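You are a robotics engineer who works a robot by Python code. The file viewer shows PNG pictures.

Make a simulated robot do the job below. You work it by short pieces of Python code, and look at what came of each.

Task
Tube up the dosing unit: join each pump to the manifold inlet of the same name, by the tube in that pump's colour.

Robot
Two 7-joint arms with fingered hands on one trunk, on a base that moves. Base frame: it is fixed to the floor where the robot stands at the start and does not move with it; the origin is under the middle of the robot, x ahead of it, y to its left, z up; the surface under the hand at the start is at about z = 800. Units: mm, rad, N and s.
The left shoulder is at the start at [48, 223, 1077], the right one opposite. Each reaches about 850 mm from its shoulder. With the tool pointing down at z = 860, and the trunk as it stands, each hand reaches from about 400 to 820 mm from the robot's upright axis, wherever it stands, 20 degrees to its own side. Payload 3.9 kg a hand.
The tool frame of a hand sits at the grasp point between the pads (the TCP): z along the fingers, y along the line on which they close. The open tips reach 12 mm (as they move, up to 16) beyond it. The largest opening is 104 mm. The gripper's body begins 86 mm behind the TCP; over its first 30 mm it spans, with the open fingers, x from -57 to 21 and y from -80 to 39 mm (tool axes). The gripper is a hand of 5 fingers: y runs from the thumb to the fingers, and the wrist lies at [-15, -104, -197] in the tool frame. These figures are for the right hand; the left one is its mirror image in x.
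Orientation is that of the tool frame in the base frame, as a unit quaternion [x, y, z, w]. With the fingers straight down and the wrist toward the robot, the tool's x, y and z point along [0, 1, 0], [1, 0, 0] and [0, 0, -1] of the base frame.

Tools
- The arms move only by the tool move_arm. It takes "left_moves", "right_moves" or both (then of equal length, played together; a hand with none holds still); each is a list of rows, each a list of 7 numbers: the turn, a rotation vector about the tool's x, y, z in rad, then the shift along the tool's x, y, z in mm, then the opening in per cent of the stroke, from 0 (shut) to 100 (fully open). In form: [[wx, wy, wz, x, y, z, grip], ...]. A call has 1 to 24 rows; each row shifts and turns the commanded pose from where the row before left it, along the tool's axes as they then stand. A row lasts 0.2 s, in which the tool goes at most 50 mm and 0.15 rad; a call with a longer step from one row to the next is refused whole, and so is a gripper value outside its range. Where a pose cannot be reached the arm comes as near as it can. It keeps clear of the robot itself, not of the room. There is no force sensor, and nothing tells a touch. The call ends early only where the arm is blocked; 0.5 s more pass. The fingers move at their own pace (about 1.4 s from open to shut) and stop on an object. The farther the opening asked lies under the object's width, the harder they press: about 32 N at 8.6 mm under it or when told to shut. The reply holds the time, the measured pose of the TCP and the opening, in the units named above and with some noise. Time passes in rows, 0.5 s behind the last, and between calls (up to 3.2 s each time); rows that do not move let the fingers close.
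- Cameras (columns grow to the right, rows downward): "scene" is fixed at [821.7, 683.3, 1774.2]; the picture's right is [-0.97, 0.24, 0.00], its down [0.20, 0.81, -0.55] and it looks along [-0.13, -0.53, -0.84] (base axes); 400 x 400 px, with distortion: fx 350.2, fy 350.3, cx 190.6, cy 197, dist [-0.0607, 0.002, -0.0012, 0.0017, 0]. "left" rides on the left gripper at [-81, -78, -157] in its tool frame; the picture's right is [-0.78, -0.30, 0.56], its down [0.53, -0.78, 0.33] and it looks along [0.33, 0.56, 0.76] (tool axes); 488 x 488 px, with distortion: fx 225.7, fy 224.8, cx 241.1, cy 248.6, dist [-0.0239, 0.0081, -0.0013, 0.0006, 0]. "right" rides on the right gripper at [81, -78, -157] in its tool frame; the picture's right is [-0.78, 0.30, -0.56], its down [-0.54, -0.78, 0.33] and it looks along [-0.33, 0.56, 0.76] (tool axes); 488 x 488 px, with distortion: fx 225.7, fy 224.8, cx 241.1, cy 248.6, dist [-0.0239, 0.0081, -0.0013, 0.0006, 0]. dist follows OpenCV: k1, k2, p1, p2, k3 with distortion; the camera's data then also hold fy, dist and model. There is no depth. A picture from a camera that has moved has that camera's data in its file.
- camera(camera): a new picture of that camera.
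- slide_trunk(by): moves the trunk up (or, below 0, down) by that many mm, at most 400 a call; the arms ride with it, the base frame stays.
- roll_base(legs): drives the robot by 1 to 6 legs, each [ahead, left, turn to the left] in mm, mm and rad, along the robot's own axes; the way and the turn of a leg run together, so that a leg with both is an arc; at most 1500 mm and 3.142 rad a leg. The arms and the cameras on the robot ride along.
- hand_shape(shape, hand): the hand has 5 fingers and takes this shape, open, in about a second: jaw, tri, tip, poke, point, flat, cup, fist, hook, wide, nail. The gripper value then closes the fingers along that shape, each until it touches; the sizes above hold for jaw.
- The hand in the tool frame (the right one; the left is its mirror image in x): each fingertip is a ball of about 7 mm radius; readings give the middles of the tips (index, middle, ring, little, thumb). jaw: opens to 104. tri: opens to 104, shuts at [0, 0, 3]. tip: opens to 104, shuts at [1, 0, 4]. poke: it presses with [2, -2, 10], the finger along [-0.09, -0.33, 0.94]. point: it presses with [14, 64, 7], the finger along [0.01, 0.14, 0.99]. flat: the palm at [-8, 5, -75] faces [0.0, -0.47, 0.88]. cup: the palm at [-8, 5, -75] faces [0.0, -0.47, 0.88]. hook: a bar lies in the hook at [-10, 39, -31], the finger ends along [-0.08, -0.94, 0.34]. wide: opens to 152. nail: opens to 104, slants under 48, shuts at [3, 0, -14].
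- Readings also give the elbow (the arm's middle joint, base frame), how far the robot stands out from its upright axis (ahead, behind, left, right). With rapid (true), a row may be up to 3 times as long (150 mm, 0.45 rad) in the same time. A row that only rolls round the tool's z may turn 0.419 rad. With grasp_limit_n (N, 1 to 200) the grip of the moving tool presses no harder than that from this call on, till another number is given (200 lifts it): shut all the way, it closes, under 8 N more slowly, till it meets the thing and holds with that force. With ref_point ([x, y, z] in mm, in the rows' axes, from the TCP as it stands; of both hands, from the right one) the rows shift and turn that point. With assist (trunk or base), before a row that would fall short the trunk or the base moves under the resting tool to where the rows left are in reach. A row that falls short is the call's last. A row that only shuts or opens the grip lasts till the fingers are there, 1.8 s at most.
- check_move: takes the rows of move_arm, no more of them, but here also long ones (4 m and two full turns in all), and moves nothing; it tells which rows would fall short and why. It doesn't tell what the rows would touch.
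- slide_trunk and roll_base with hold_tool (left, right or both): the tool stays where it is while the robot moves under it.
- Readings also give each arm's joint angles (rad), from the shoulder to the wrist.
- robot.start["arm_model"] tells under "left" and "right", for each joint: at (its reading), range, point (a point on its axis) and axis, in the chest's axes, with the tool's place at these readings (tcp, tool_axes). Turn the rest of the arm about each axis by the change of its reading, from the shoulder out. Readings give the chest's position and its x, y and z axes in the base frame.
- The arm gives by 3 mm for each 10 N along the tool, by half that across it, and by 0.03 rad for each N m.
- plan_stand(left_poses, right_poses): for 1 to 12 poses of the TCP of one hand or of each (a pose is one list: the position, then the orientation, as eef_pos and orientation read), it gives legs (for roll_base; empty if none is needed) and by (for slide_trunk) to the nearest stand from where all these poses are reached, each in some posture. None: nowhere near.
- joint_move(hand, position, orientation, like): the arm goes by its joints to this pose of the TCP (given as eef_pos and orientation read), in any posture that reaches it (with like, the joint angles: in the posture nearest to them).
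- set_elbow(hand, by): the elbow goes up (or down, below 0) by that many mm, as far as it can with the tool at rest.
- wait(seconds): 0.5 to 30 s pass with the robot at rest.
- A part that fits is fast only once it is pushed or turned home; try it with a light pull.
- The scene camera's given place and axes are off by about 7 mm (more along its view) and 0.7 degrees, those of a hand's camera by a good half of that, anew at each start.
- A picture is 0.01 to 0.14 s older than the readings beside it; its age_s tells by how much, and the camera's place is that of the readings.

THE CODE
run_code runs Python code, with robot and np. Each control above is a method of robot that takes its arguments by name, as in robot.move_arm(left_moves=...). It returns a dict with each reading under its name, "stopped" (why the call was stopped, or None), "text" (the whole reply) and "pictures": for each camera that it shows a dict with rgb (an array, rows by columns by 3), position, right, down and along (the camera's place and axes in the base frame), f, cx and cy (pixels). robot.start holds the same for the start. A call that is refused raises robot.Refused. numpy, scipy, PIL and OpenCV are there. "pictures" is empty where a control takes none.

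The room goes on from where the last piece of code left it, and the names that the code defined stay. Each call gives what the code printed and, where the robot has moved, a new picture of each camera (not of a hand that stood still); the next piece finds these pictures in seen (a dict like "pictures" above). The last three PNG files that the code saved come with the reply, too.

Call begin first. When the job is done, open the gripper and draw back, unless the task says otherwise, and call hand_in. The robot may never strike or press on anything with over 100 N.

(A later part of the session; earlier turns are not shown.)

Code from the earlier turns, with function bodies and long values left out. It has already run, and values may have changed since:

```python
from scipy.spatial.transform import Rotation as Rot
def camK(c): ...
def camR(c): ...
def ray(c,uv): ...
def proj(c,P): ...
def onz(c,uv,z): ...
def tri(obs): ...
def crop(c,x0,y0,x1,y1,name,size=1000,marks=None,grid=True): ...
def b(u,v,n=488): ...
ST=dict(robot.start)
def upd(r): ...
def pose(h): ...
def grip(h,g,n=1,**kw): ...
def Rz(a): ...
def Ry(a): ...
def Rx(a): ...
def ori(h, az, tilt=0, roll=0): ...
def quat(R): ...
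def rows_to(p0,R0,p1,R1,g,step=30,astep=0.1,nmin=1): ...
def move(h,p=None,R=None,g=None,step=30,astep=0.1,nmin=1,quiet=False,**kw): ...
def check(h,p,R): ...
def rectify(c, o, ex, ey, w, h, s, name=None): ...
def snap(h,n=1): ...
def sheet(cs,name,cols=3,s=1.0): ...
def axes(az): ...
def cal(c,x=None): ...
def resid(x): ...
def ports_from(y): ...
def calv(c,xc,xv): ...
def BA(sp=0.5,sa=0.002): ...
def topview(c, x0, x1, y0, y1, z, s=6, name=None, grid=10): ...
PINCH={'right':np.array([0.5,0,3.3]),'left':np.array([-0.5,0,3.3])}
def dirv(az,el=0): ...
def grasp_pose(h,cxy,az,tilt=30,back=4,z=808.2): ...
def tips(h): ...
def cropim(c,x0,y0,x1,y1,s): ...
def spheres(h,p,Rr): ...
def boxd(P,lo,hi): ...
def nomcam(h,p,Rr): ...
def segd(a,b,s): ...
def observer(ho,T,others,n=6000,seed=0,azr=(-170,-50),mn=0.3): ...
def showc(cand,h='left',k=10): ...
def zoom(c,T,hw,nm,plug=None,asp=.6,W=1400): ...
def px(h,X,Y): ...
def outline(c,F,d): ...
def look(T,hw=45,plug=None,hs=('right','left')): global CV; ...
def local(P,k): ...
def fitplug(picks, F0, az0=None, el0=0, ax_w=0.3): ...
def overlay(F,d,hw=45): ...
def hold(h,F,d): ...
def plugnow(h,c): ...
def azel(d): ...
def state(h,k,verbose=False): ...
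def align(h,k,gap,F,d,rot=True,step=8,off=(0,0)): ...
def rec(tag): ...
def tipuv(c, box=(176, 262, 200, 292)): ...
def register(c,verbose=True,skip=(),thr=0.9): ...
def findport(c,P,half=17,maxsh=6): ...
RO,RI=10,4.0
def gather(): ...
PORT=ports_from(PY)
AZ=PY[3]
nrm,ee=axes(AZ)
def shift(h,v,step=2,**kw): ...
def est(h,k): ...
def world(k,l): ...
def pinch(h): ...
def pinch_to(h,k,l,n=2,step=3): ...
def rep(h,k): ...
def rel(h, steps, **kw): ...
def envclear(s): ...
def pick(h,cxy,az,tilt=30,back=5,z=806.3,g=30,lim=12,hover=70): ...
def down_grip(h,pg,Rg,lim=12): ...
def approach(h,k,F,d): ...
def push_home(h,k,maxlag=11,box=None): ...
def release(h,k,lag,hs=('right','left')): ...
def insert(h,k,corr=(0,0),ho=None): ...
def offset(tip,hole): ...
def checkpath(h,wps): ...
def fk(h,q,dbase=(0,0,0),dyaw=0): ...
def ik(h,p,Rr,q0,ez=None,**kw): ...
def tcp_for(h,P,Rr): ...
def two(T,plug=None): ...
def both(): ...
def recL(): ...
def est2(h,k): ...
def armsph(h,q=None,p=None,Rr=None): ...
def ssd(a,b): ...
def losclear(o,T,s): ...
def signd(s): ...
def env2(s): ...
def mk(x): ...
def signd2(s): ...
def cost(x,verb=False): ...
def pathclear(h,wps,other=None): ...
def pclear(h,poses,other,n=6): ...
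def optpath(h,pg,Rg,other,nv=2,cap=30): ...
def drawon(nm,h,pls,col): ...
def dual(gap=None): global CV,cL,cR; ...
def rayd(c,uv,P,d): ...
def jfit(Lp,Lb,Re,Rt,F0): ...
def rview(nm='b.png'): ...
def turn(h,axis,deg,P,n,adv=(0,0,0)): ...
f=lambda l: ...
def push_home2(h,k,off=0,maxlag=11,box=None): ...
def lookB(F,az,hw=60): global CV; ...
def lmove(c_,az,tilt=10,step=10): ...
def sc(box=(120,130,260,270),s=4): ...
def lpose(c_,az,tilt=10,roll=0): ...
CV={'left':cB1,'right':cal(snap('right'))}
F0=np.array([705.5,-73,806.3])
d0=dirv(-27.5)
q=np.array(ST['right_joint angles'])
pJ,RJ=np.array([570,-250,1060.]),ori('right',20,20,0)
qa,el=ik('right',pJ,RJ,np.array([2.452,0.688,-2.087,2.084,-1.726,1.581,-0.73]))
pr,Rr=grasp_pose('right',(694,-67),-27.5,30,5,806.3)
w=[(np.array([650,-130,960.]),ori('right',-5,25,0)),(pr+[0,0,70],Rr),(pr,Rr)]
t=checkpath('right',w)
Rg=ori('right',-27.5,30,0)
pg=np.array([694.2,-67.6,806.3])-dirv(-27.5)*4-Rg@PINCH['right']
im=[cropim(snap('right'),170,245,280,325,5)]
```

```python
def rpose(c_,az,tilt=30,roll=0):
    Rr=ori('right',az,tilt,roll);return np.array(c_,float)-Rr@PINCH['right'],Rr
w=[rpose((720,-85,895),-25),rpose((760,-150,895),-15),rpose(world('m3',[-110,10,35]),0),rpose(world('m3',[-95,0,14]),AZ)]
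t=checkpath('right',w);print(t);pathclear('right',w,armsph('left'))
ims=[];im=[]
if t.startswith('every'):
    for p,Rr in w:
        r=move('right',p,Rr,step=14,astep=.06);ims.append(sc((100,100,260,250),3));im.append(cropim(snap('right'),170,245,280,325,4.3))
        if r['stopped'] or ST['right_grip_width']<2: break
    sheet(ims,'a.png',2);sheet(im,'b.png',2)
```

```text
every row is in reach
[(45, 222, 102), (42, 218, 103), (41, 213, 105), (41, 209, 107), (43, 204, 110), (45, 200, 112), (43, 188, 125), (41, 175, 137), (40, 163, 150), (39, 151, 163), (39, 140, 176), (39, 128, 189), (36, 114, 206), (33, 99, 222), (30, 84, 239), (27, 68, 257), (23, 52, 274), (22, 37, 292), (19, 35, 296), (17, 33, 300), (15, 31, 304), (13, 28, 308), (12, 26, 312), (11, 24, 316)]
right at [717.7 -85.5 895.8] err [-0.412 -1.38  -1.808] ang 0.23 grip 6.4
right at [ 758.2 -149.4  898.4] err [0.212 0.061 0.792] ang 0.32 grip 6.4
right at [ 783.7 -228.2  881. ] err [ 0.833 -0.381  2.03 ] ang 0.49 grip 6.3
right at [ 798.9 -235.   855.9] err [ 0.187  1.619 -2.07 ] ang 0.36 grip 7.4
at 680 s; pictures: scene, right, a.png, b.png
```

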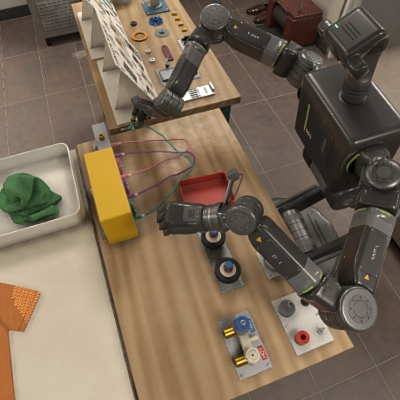

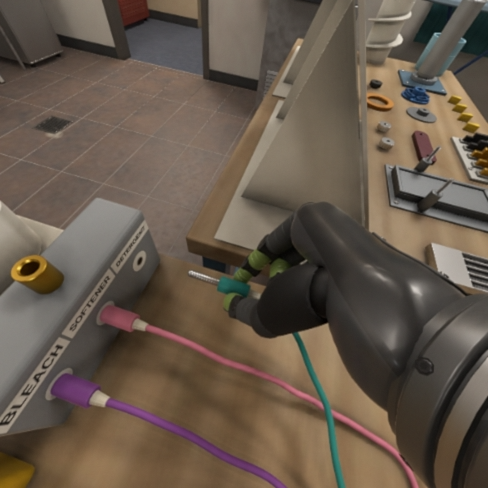

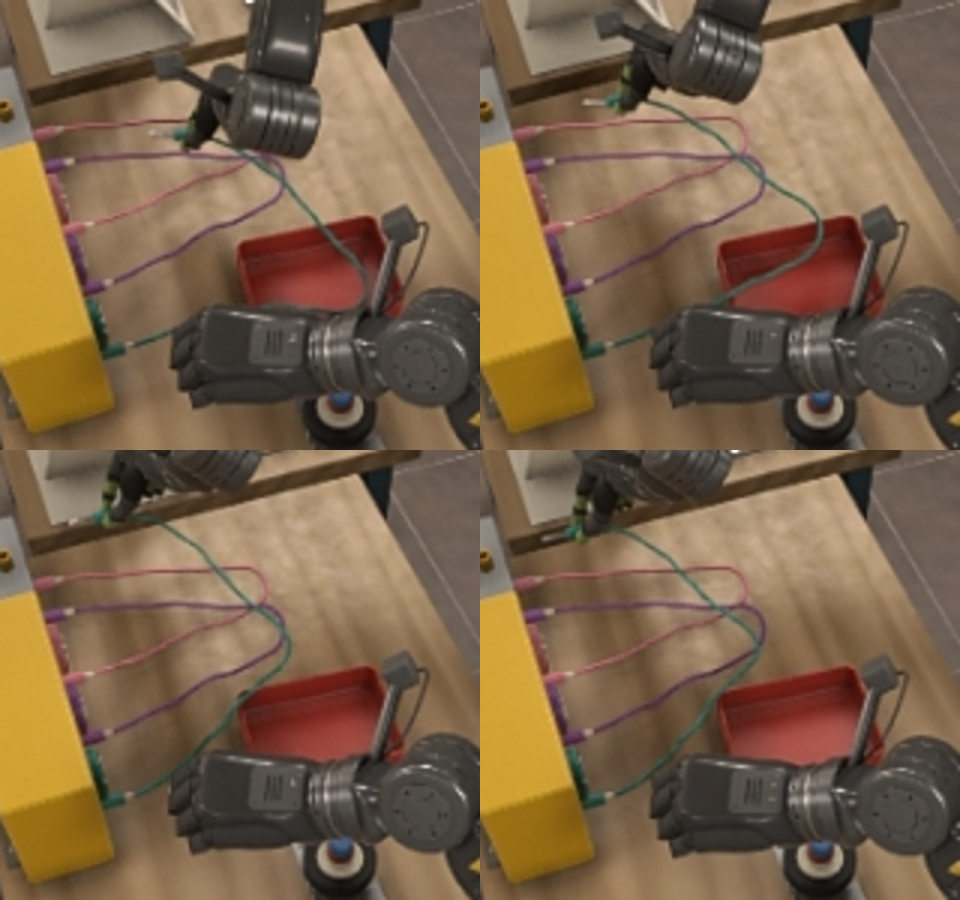

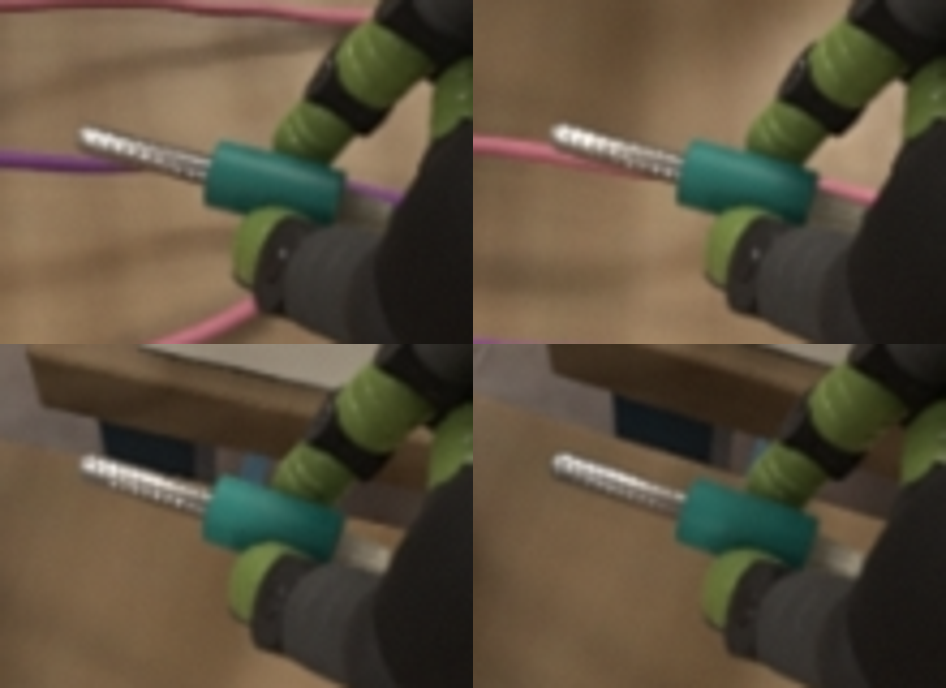

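```python
wl=[(np.array([772,20,915.]),ori('left',-113,12,-33))]
t=checkpath('left',wl);print(t);pathclear('left',wl,armsph('right'))
if t.startswith('every'):
    move('left',*wl[0],step=45)
    p,Rr=pose('right');Fg=pinch('right')+nrm*17
    look(world('m3',[-55,0,8]),65,None)
```

```text
every row is in reach
[(64, 516, 278), (52, 477, 242), (50, 439, 207), (48, 400, 173), (47, 362, 140), (32, 324, 108)]
left at [771.4  20.1 913.3] err [-0.6  0.1 -1.7] ang 0.24 grip 25.2
Traceback (most recent call last):
  File "code29", line 31, in register
    f=findport(cal(c),P)
  File "code30", line 17, in findport
    A=gaussian_filter(fill(RO),sg)[ss//2::ss,ss//2::ss];B=gaussian_filter(fill(RI),sg)[ss//2::ss,ss//2::ss]
                      ~~~~^^^^
  File "code30", line 15, in fill
    m=np.zeros(sh,np.uint8);cv2.fillPoly(m,[np.round(((poly(r)-lo+.5)*ss-.5)*16).astype(np.int32)],255,cv2.LINE_8,4);return m/255.
                                                       ~~~~^^^
  File "code30", line 11, in poly
    def poly(r): return proj(c,P+np.outer(np.cos(t),e)*r+np.outer(np.sin(t),up)*r)
                                 ~~~~~~~~~~~~~~~~~~~~~^~
ValueError: operands could not be broadcast together with shapes (48,3) (3,3)
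at 684 s; pictures: scene, left
```

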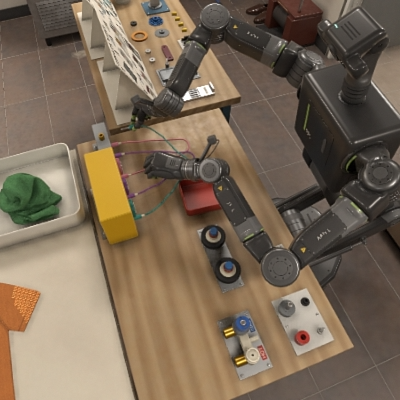

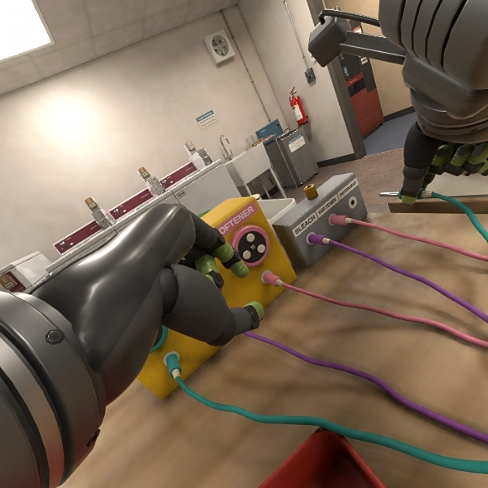

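```python
import linecache,re
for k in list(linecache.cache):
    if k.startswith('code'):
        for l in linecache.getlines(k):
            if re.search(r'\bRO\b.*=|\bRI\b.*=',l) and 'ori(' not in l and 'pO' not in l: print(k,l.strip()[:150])
print(RI)
```

```text
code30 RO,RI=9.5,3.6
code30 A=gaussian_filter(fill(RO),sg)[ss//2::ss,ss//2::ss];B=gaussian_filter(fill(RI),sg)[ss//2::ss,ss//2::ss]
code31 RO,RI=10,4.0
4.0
at 684 s; pictures: none, as the robot has not moved
```

```python
RO=10
look(world('m3',[-55,0,8]),62,None);print(ST['right_grip_width'])
```

```text
right {'m3': 0.97} corr [ 0.1 -0.6  0.3  0.   0.2  0.4] res 0.04
left {'m3': 0.97} corr [ 0.1  0.3 -0.2 -0.5 -0.1 -0.4] res 0.03
8.0
at 684 s; pictures: a.png, b.png
```

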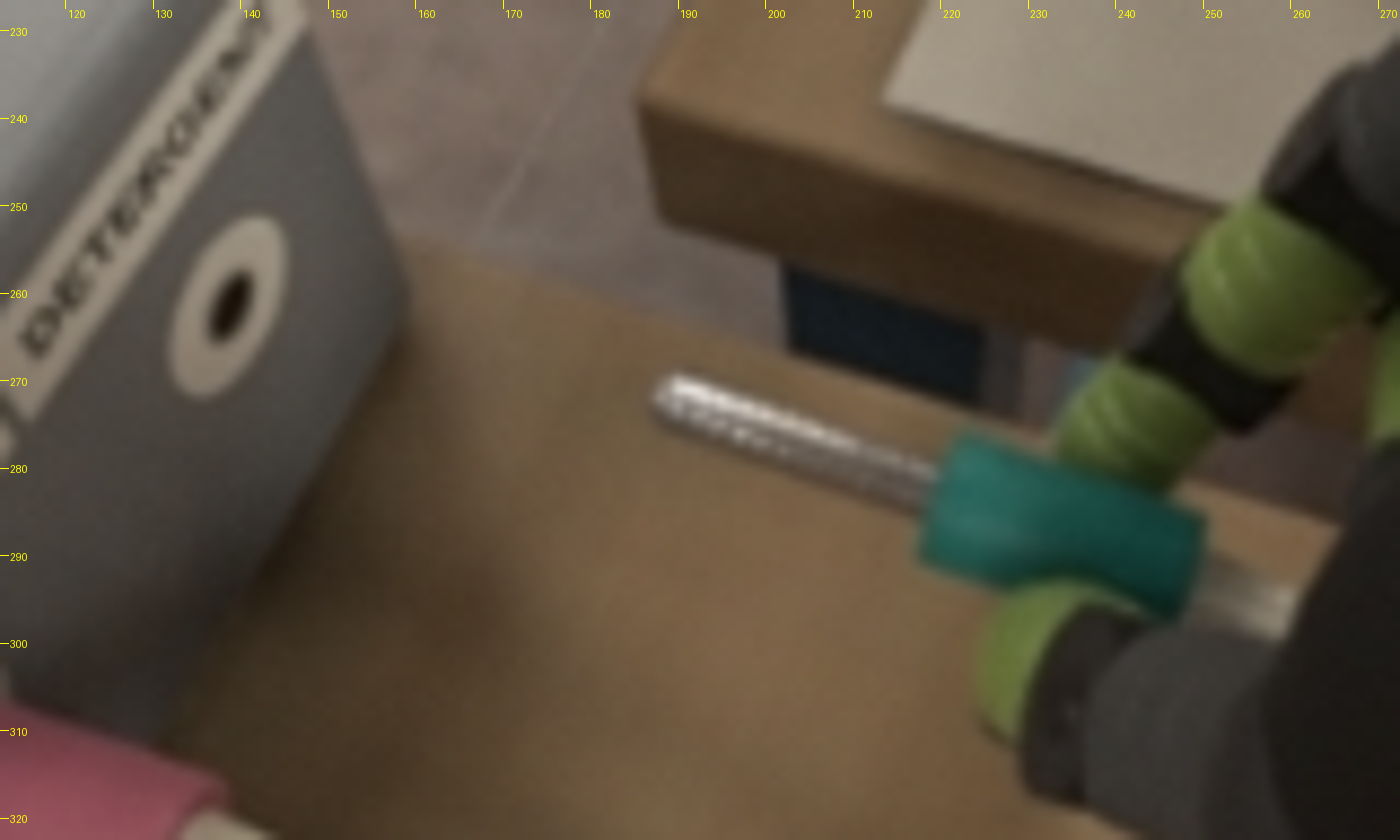

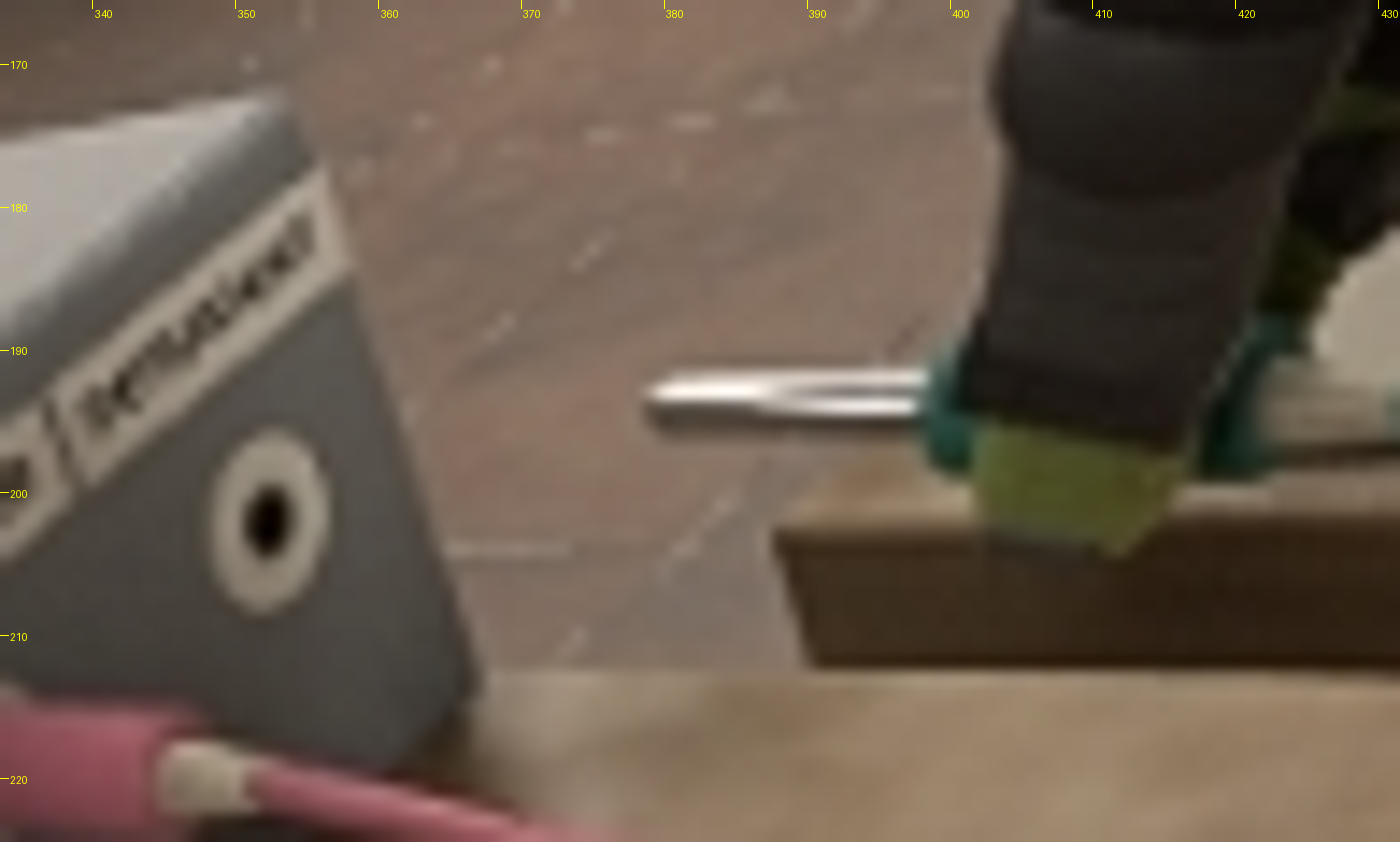

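```python
F,d=fitplug({'right':[(26,680,400),(0,940,497),(-26,1195,568)],'left':[(26,672,403),(0,955,405),(-26,1262,400),(-36,1398,405)]},world('m3',[-78,0,14]))
print(local(F,'m3').round(1),local(pinch('right'),'m3').round(1))
hold('right',F,d)
overlay(F,d,45)
```

```text
fit [ 816.74  -234.658  852.484    6.467    4.379] res [-0.05 -0.43  0.39  0.81  0.36 -0.54 -0.2  -0.   -0.07  0.15 -0.32 -0.18 -0.33  0.19]
[-79.    0.3  11.1] [-95.3   0.5  11.2]
at 684 s; pictures: a.png, b.png
```

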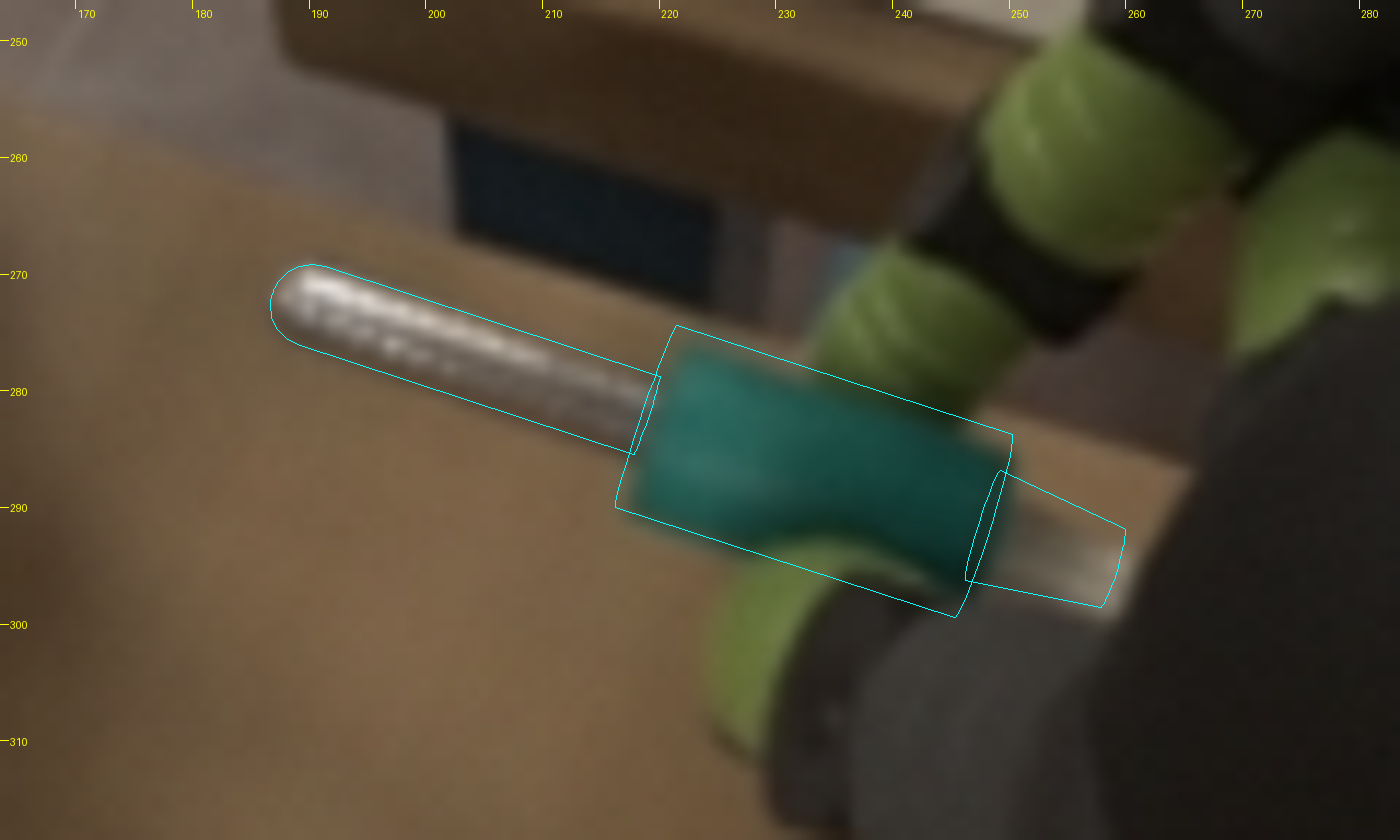

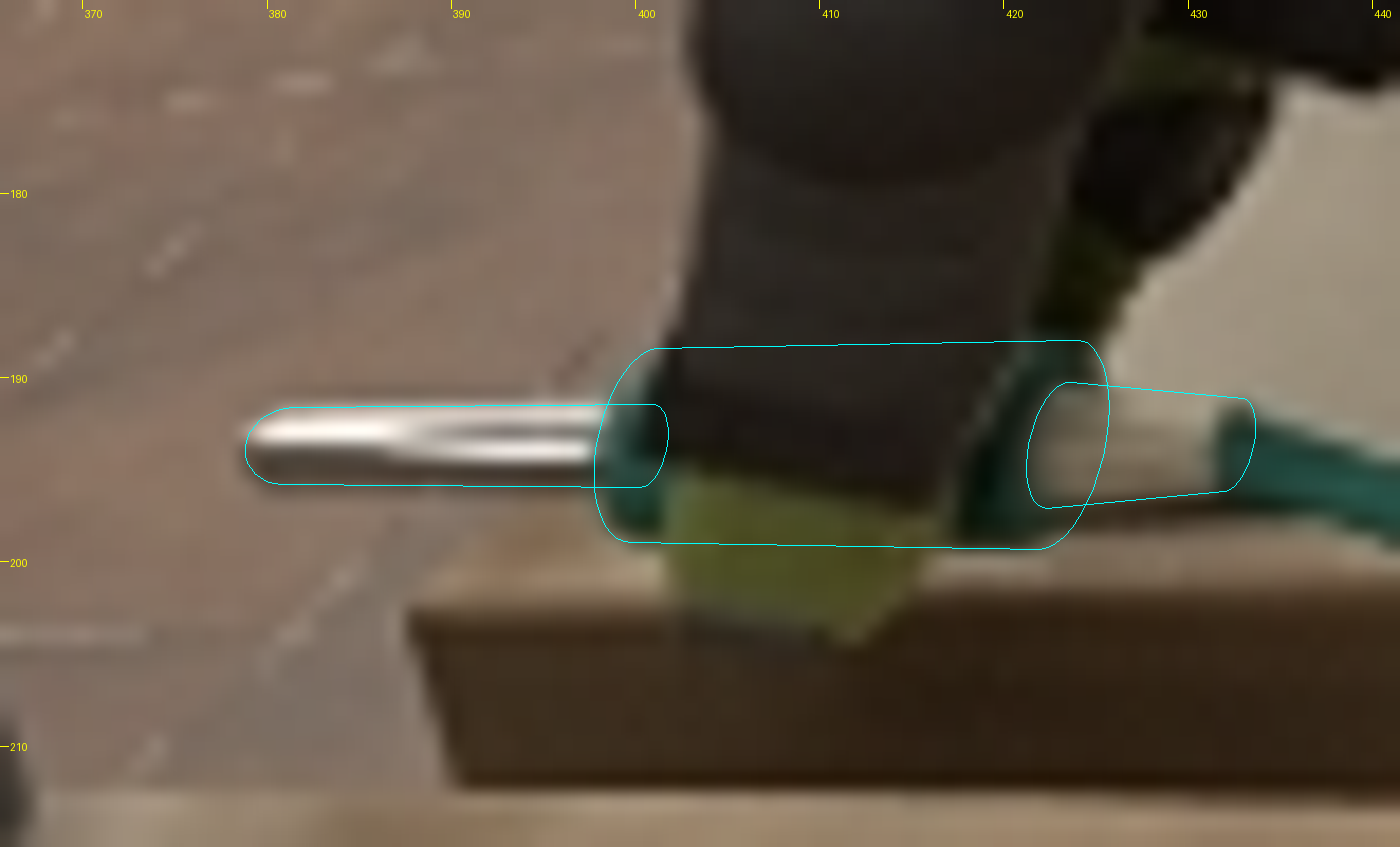

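```python
w=[rpose(world('m3',[-75,0,0]),AZ-1.3,25.6),rpose(world('m3',[-16,0,0]),AZ-1.3,25.6)]
t=checkpath('right',w);print(t);pathclear('right',w,armsph('left'))
if t.startswith('every'):
    F,d=approach('right','m3',F,d)
    look(PORT['m3']-nrm*14,28,(F,d));print(ST['right_joint angles'])
```

```text
every row is in reach
[(9, 25, 108), (8, 26, 110), (8, 27, 109), (8, 29, 107), (8, 31, 105), (8, 32, 102), (8, 37, 100), (8, 42, 97), (8, 48, 95), (8, 54, 92), (8, 60, 90), (7, 67, 88)]
right {'m3': 0.94} corr [-0.2  0.1 -0.1  0.  -0.1 -0. ] res 0.01
  tip(ahead,left,up) [-27.65   1.12   0.75] az/el [5.58 0.26] grip 8.0 corr [-0.2  0.1 -0.1]
right {'m3': 0.95} corr [-1.8 -0.7 -0.1  0.  -0.   0.2] res 0.06
  tip(ahead,left,up) [-14.39  -1.13  -0.27] az/el [5.57 0.35] grip 6.0 corr [-1.8 -0.7 -0.1]
right {'m3': 0.95} corr [ 0.  -0.3  0.1 -0.   0.   0.1] res 0.02
  tip(ahead,left,up) [-6.46 -0.22 -0.87] az/el [5.61 0.23] grip 5.7 corr [ 0.  -0.3  0.1]
right {'m3': 0.94} corr [-0.7 -1.1  0.2  0.   0.   0.2] res 0.05
  tip(ahead,left,up) [-3.24 -0.46  0.39] az/el [5.64 0.26] grip 5.7 corr [-0.7 -1.1  0.2]
right {'m3': 0.93} corr [-0.5 -0.6  0.1  0.   0.   0.2] res 0.04
left {'m3': 0.92} corr [ 0.1  0.2 -0.2 -0.3 -0.1 -0.2] res 0.02
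[1.951, 0.63, -2.136, 1.44, -2.086, 1.372, -0.55]
at 689 s; pictures: scene, right, a.png, b.png
```

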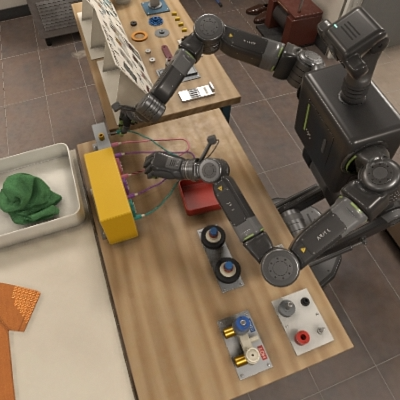

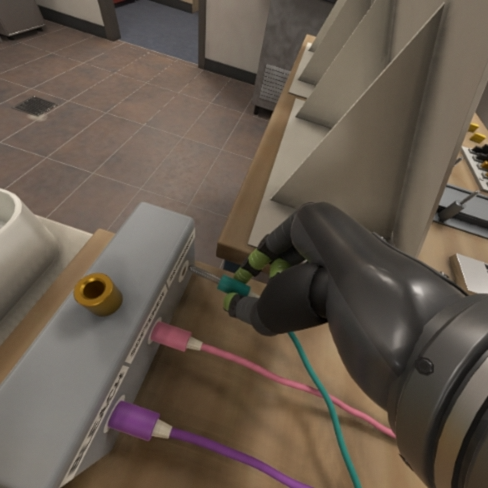

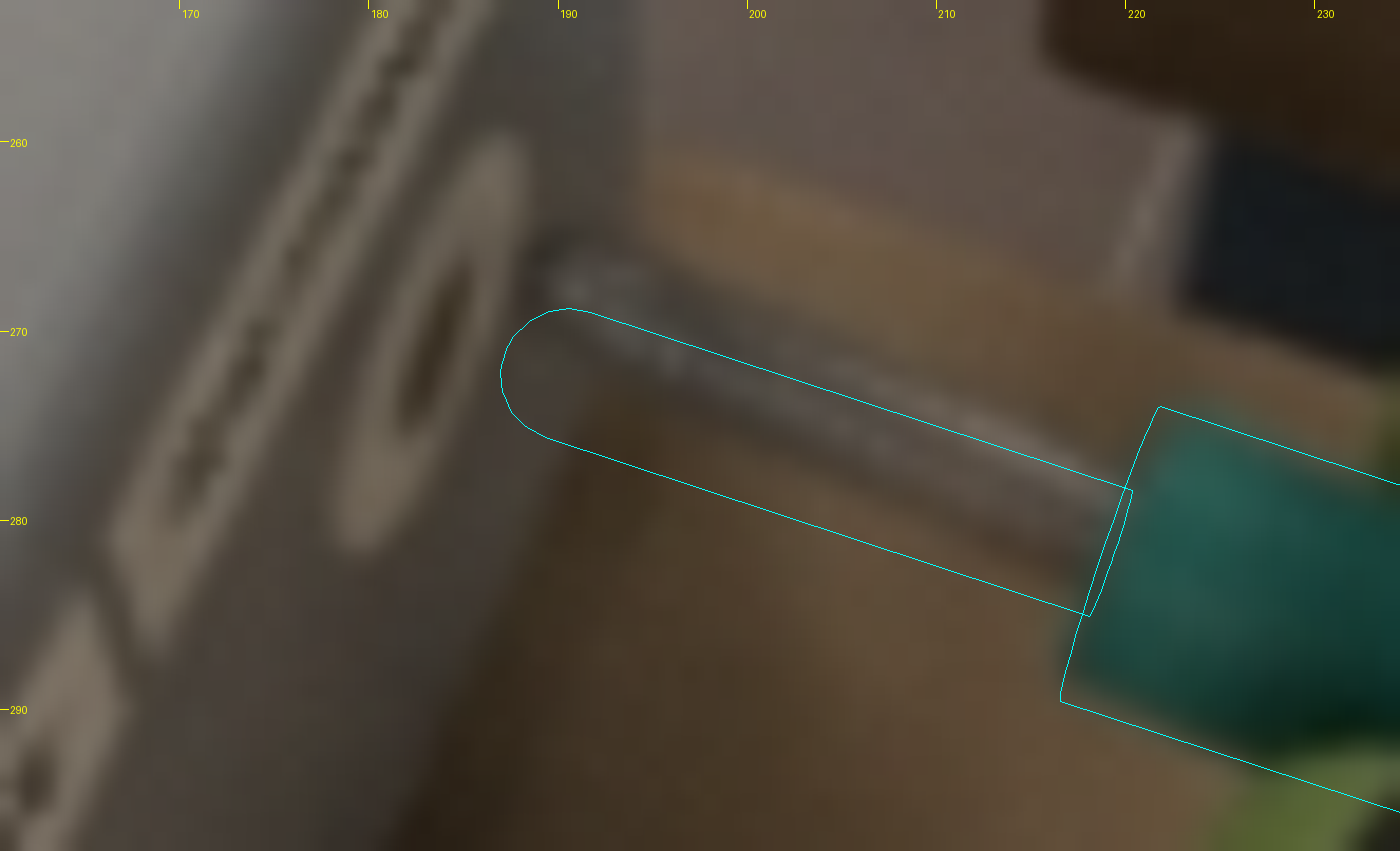

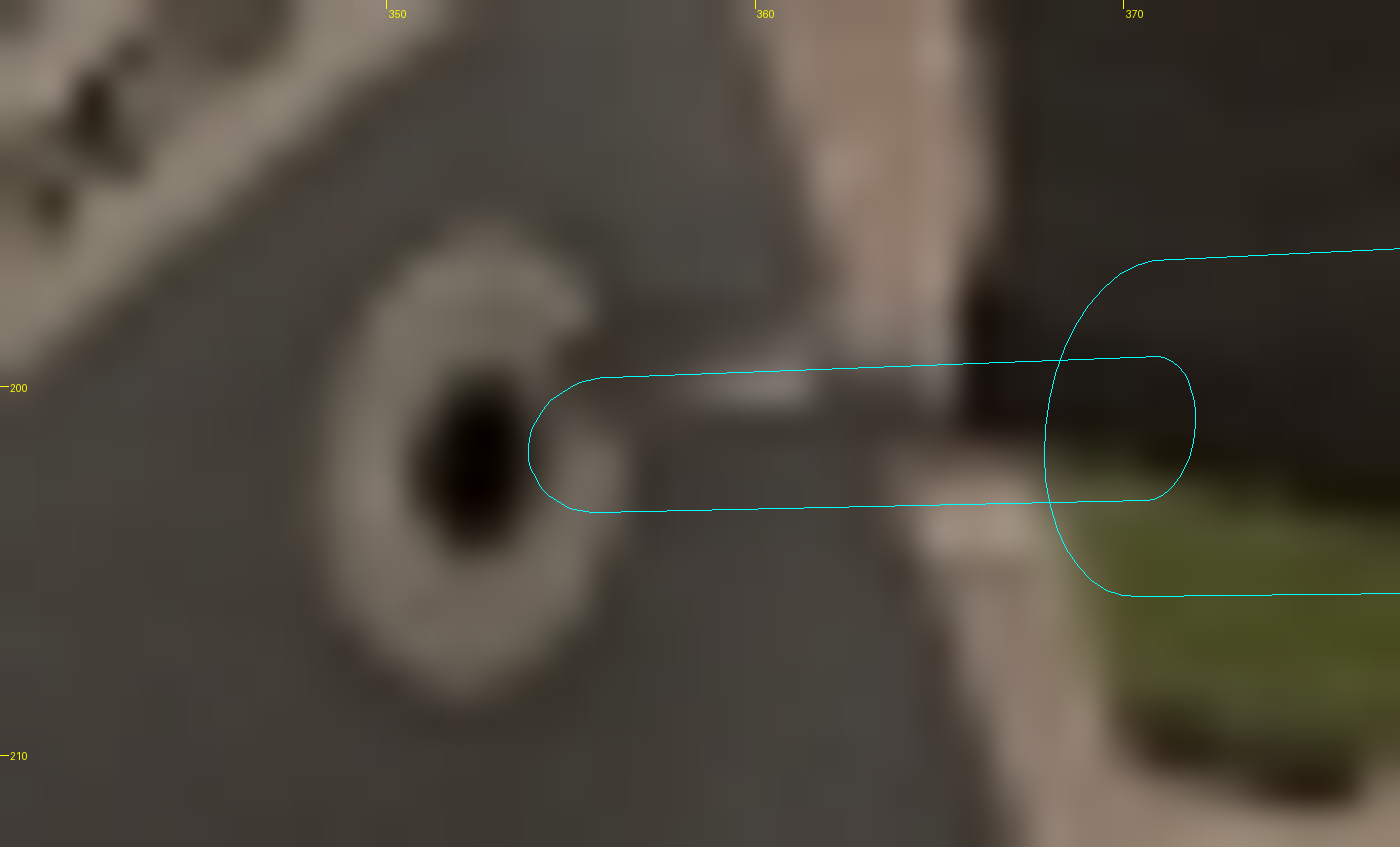

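```python
def look2(T,hw=26,g=0.55,hs=('right','left')):
    global CV
    CV={}
    for h,nm in zip(hs,['a.png','b.png']):
        c=register(snap(h),False);c['rgb']=np.clip(255*1.25*(c['rgb']/255.)**g-60,0,255).astype(np.uint8);CV[h]=c;zoom(c,T,hw,nm,None)
        drawon(nm,h,[proj(c,[PORT[KK]-nrm*60,PORT[KK]])],(255,0,0))
l=offset({'right':(585,308),'left':(612,368)},{'right':(437,345),'left':(478,465)})
KK='m3';look2(PORT['m3']-nrm*22,32)
```

```text
tip centre - hole [-6.15 -2.6   3.26] [0.0, 0.0] [0.0, 0.0]
at 689 s; pictures: a.png, b.png
```

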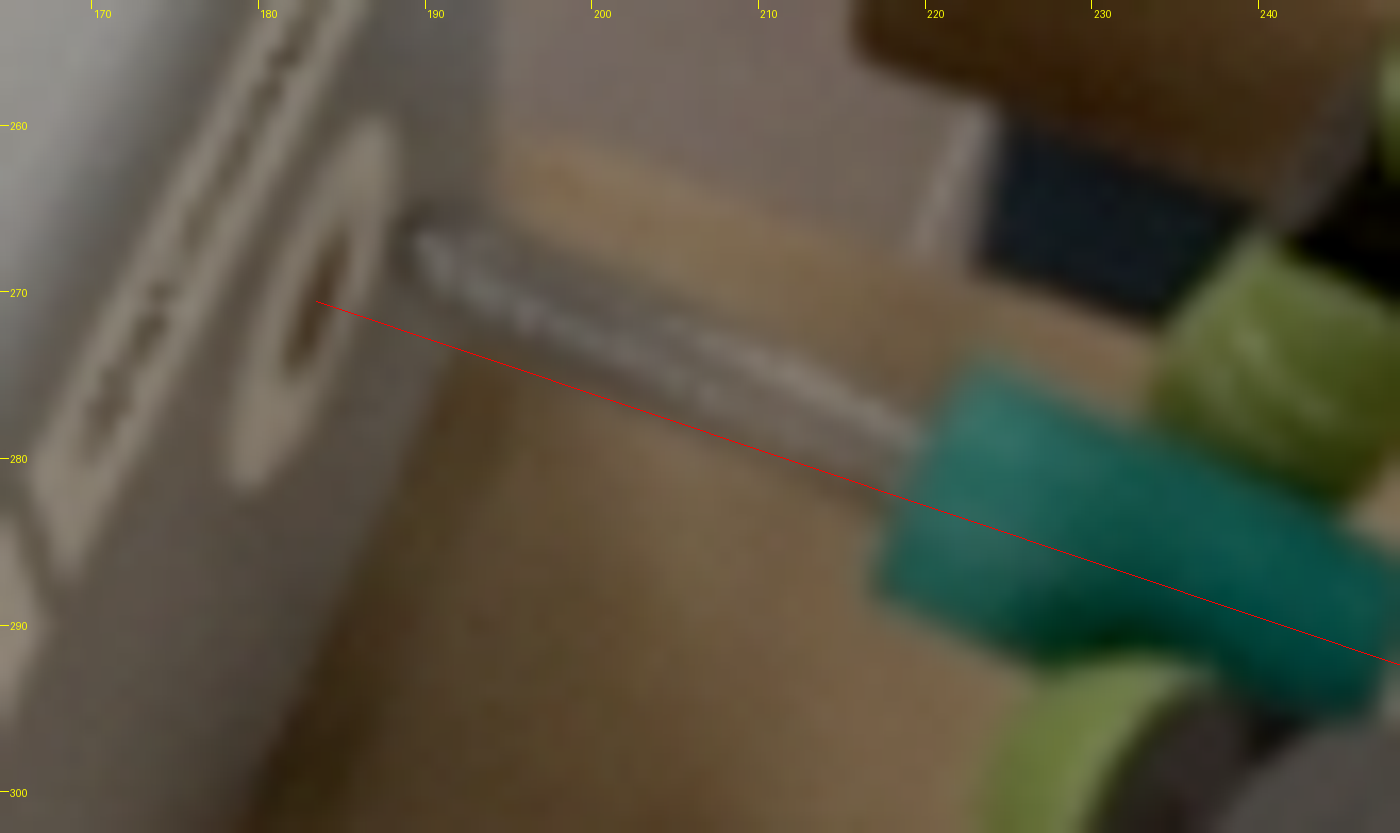

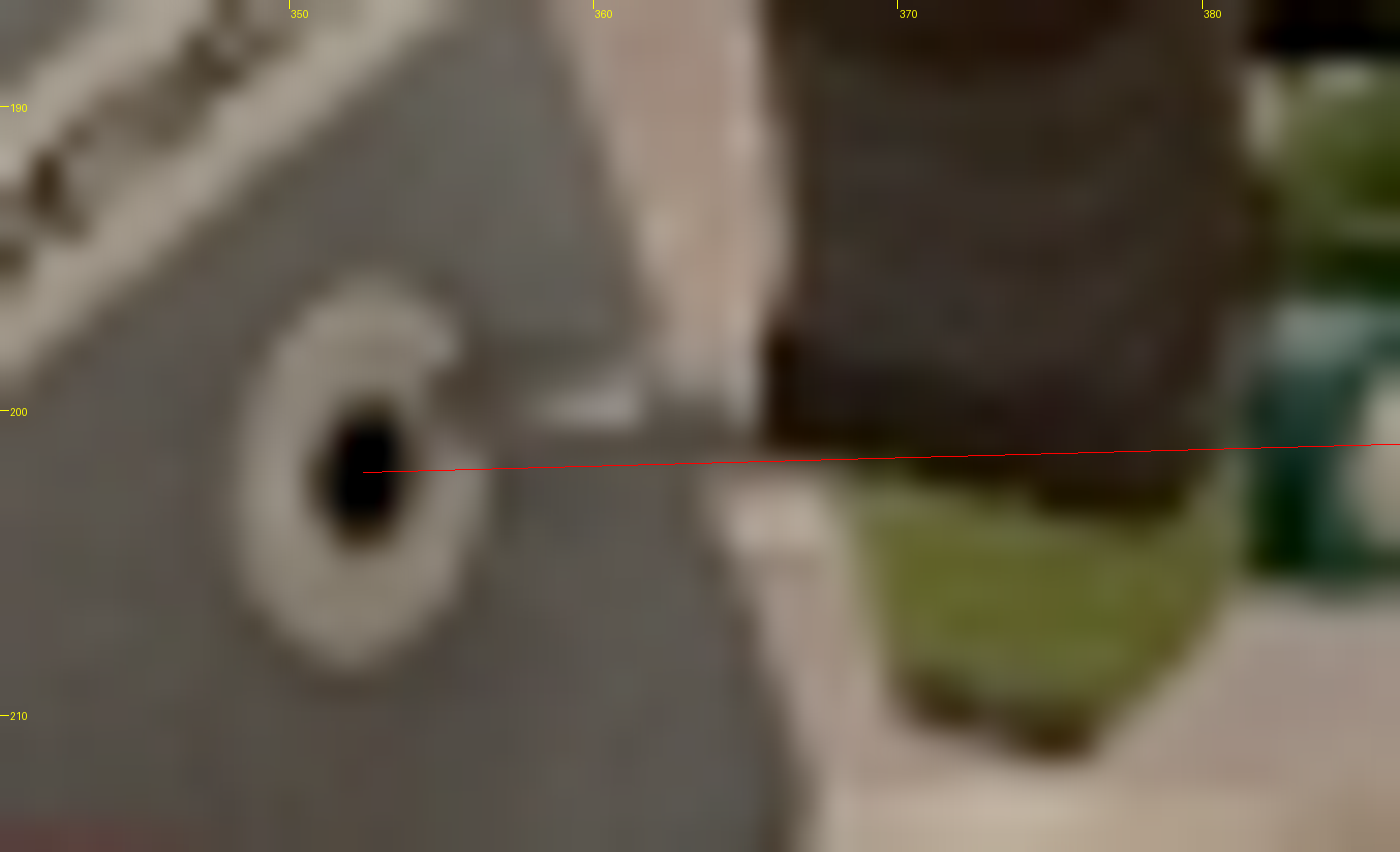

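```python
p,Rr=pose('right');Pp=pinch('right');Q=Rz(2.0)@Rot.from_rotvec(-ee*np.radians(2.5)).as_matrix()
print(azel(Q@nrm))
w_=Rr.T@Rot.from_matrix(Q).as_rotvec()/3;v=Rr.T@(-ee*1.4+np.array([0,0,-1.8]))/3
r=upd(robot.move_arm(right_moves=[[*w_.tolist(),*v.tolist(),0]]*3,ref_point=PINCH['right'].tolist()))
look2(PORT['m3']-nrm*22,32);rep('right','m3')
```

```text
[ 7.15 -2.5 ]
  pinch [-47.9   1.   -0.5] tips [array([-46.4, -10.9,  -2.4]), array([-46.9,  12.7,  -0.3])] grip 5.1
at 690 s; pictures: scene, a.png, b.png
```

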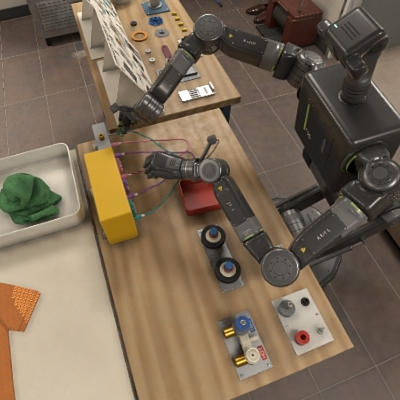

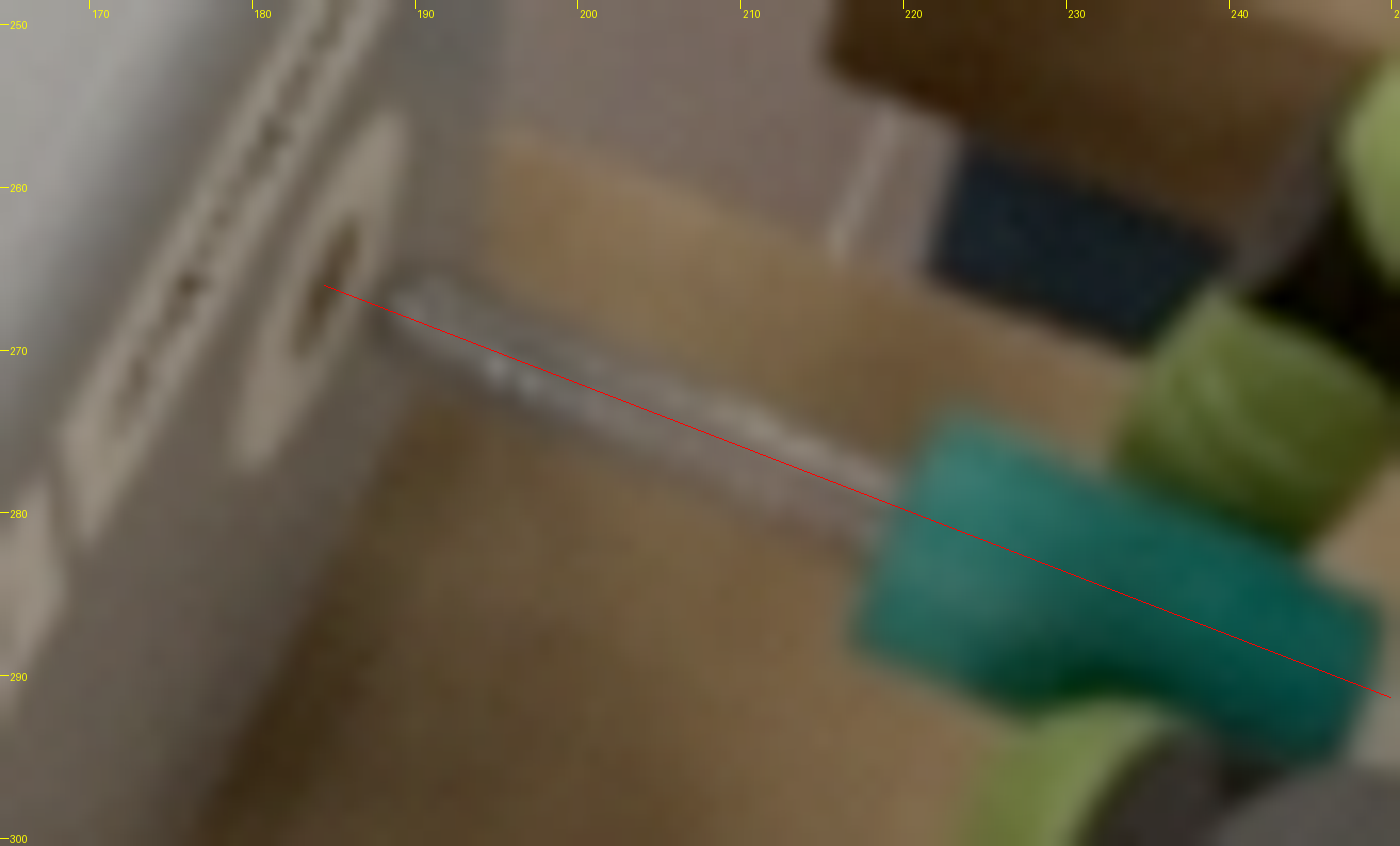

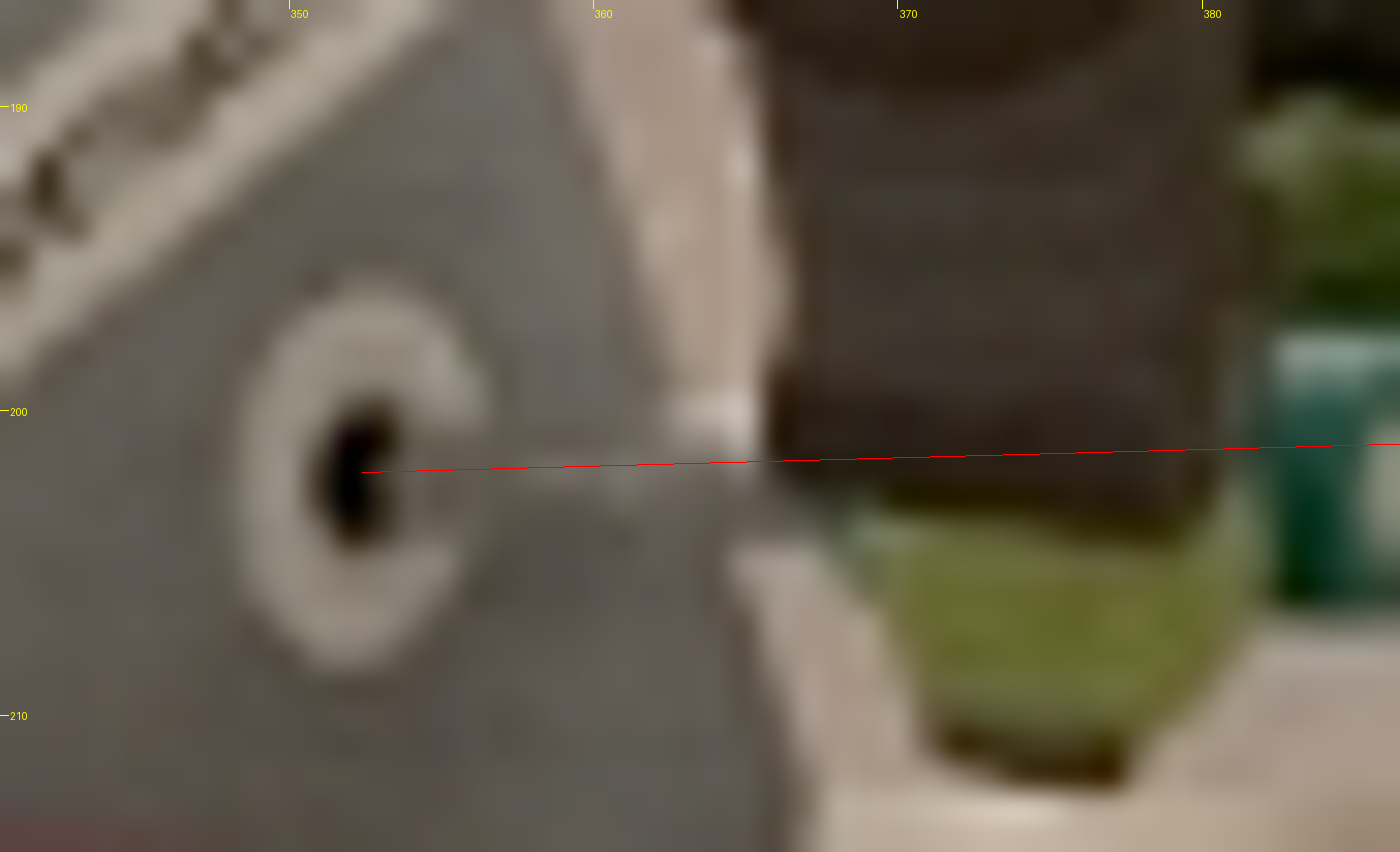

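```python
insert('right','m3',(-0.2,0.2))
```

```text
est tip [ 6.8  2.9 -3.1] body front [-22.1   1.9  -1.9] [-0.3, 11.6, 5.0] [1.6, -11.7, 3.5]
  est tip [11.7  4.2 -4. ] body front [-17.2   3.2  -2.6] [-0.3, 11.6, 5.0] [0.5, -10.8, 3.3]
  pinch [-33.4   2.    1.7] tips [array([-33.4,  -9.6,  -0.2]), array([-33.5,  12.8,   1.7])] grip 6.2
at 694 s; pictures: scene, right, a.png
```

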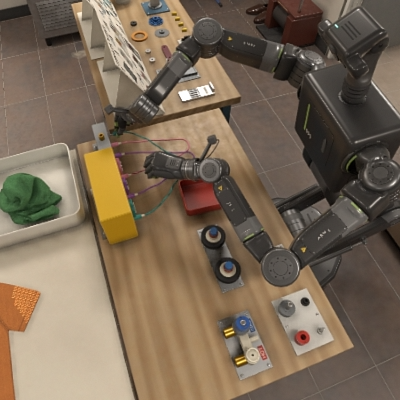

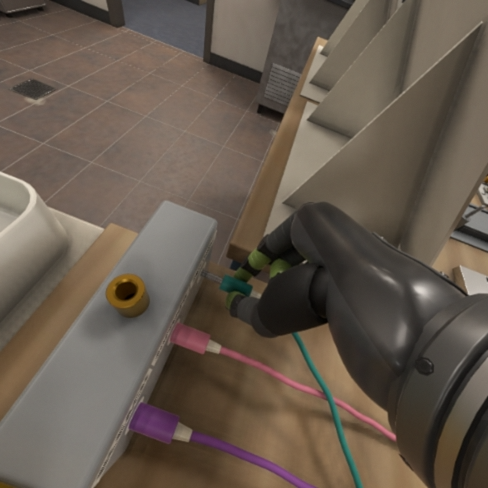

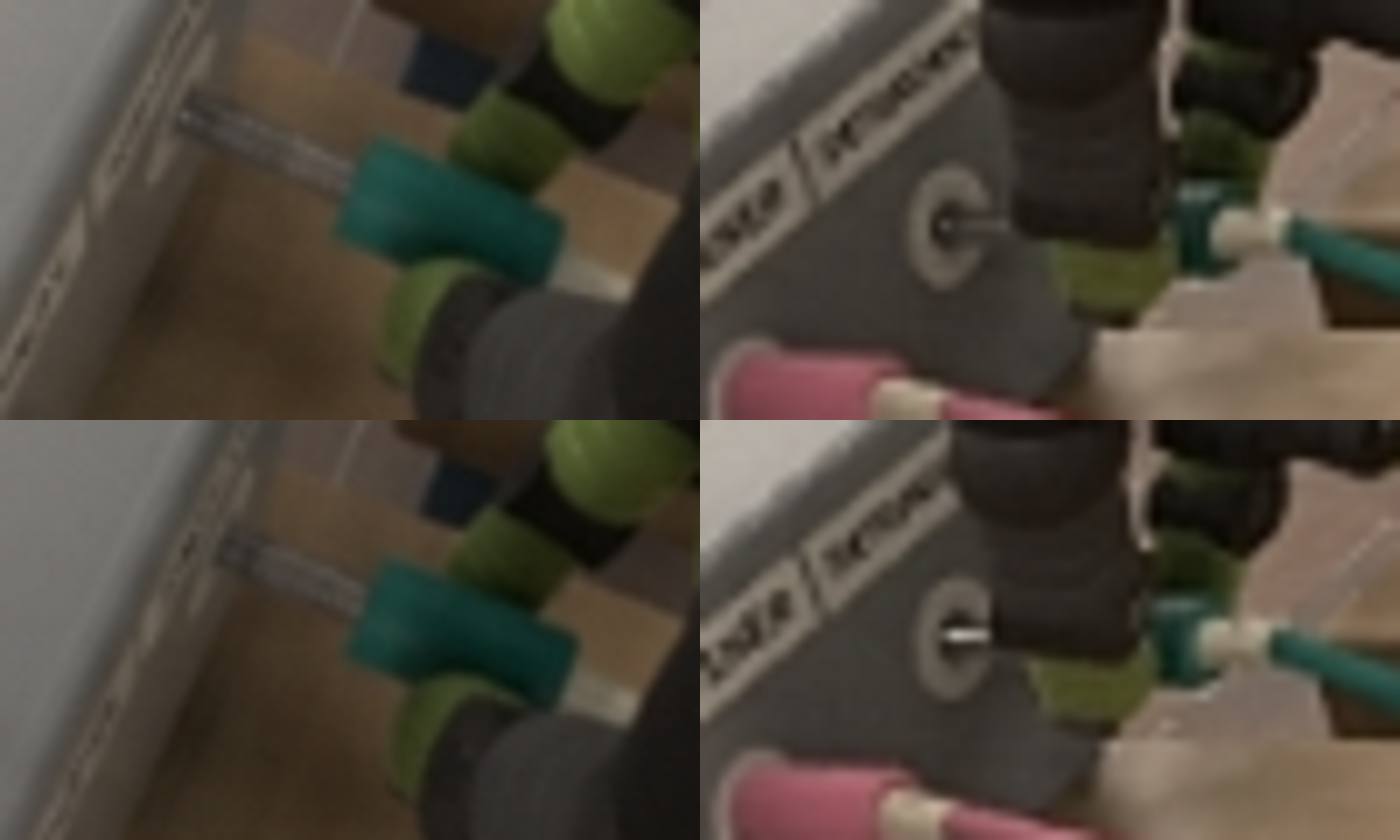

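```python
rel('right',[(1,-0.5,-0.3)]*3);rep('right','m3')
look(PORT['m3']-nrm*25,40,(PORT['m3']-nrm*16,nrm))
```

```text
pinch [-30.1   1.3   0.2] tips [array([-30.1, -10.3,  -1.7]), array([-30.2,  12.1,   0.2])] grip 6.3
right no ports {'m3': np.float64(0.76)}
left no ports {'m3': np.float64(0.4)}
at 695 s; pictures: scene, right, a.png, b.png
```

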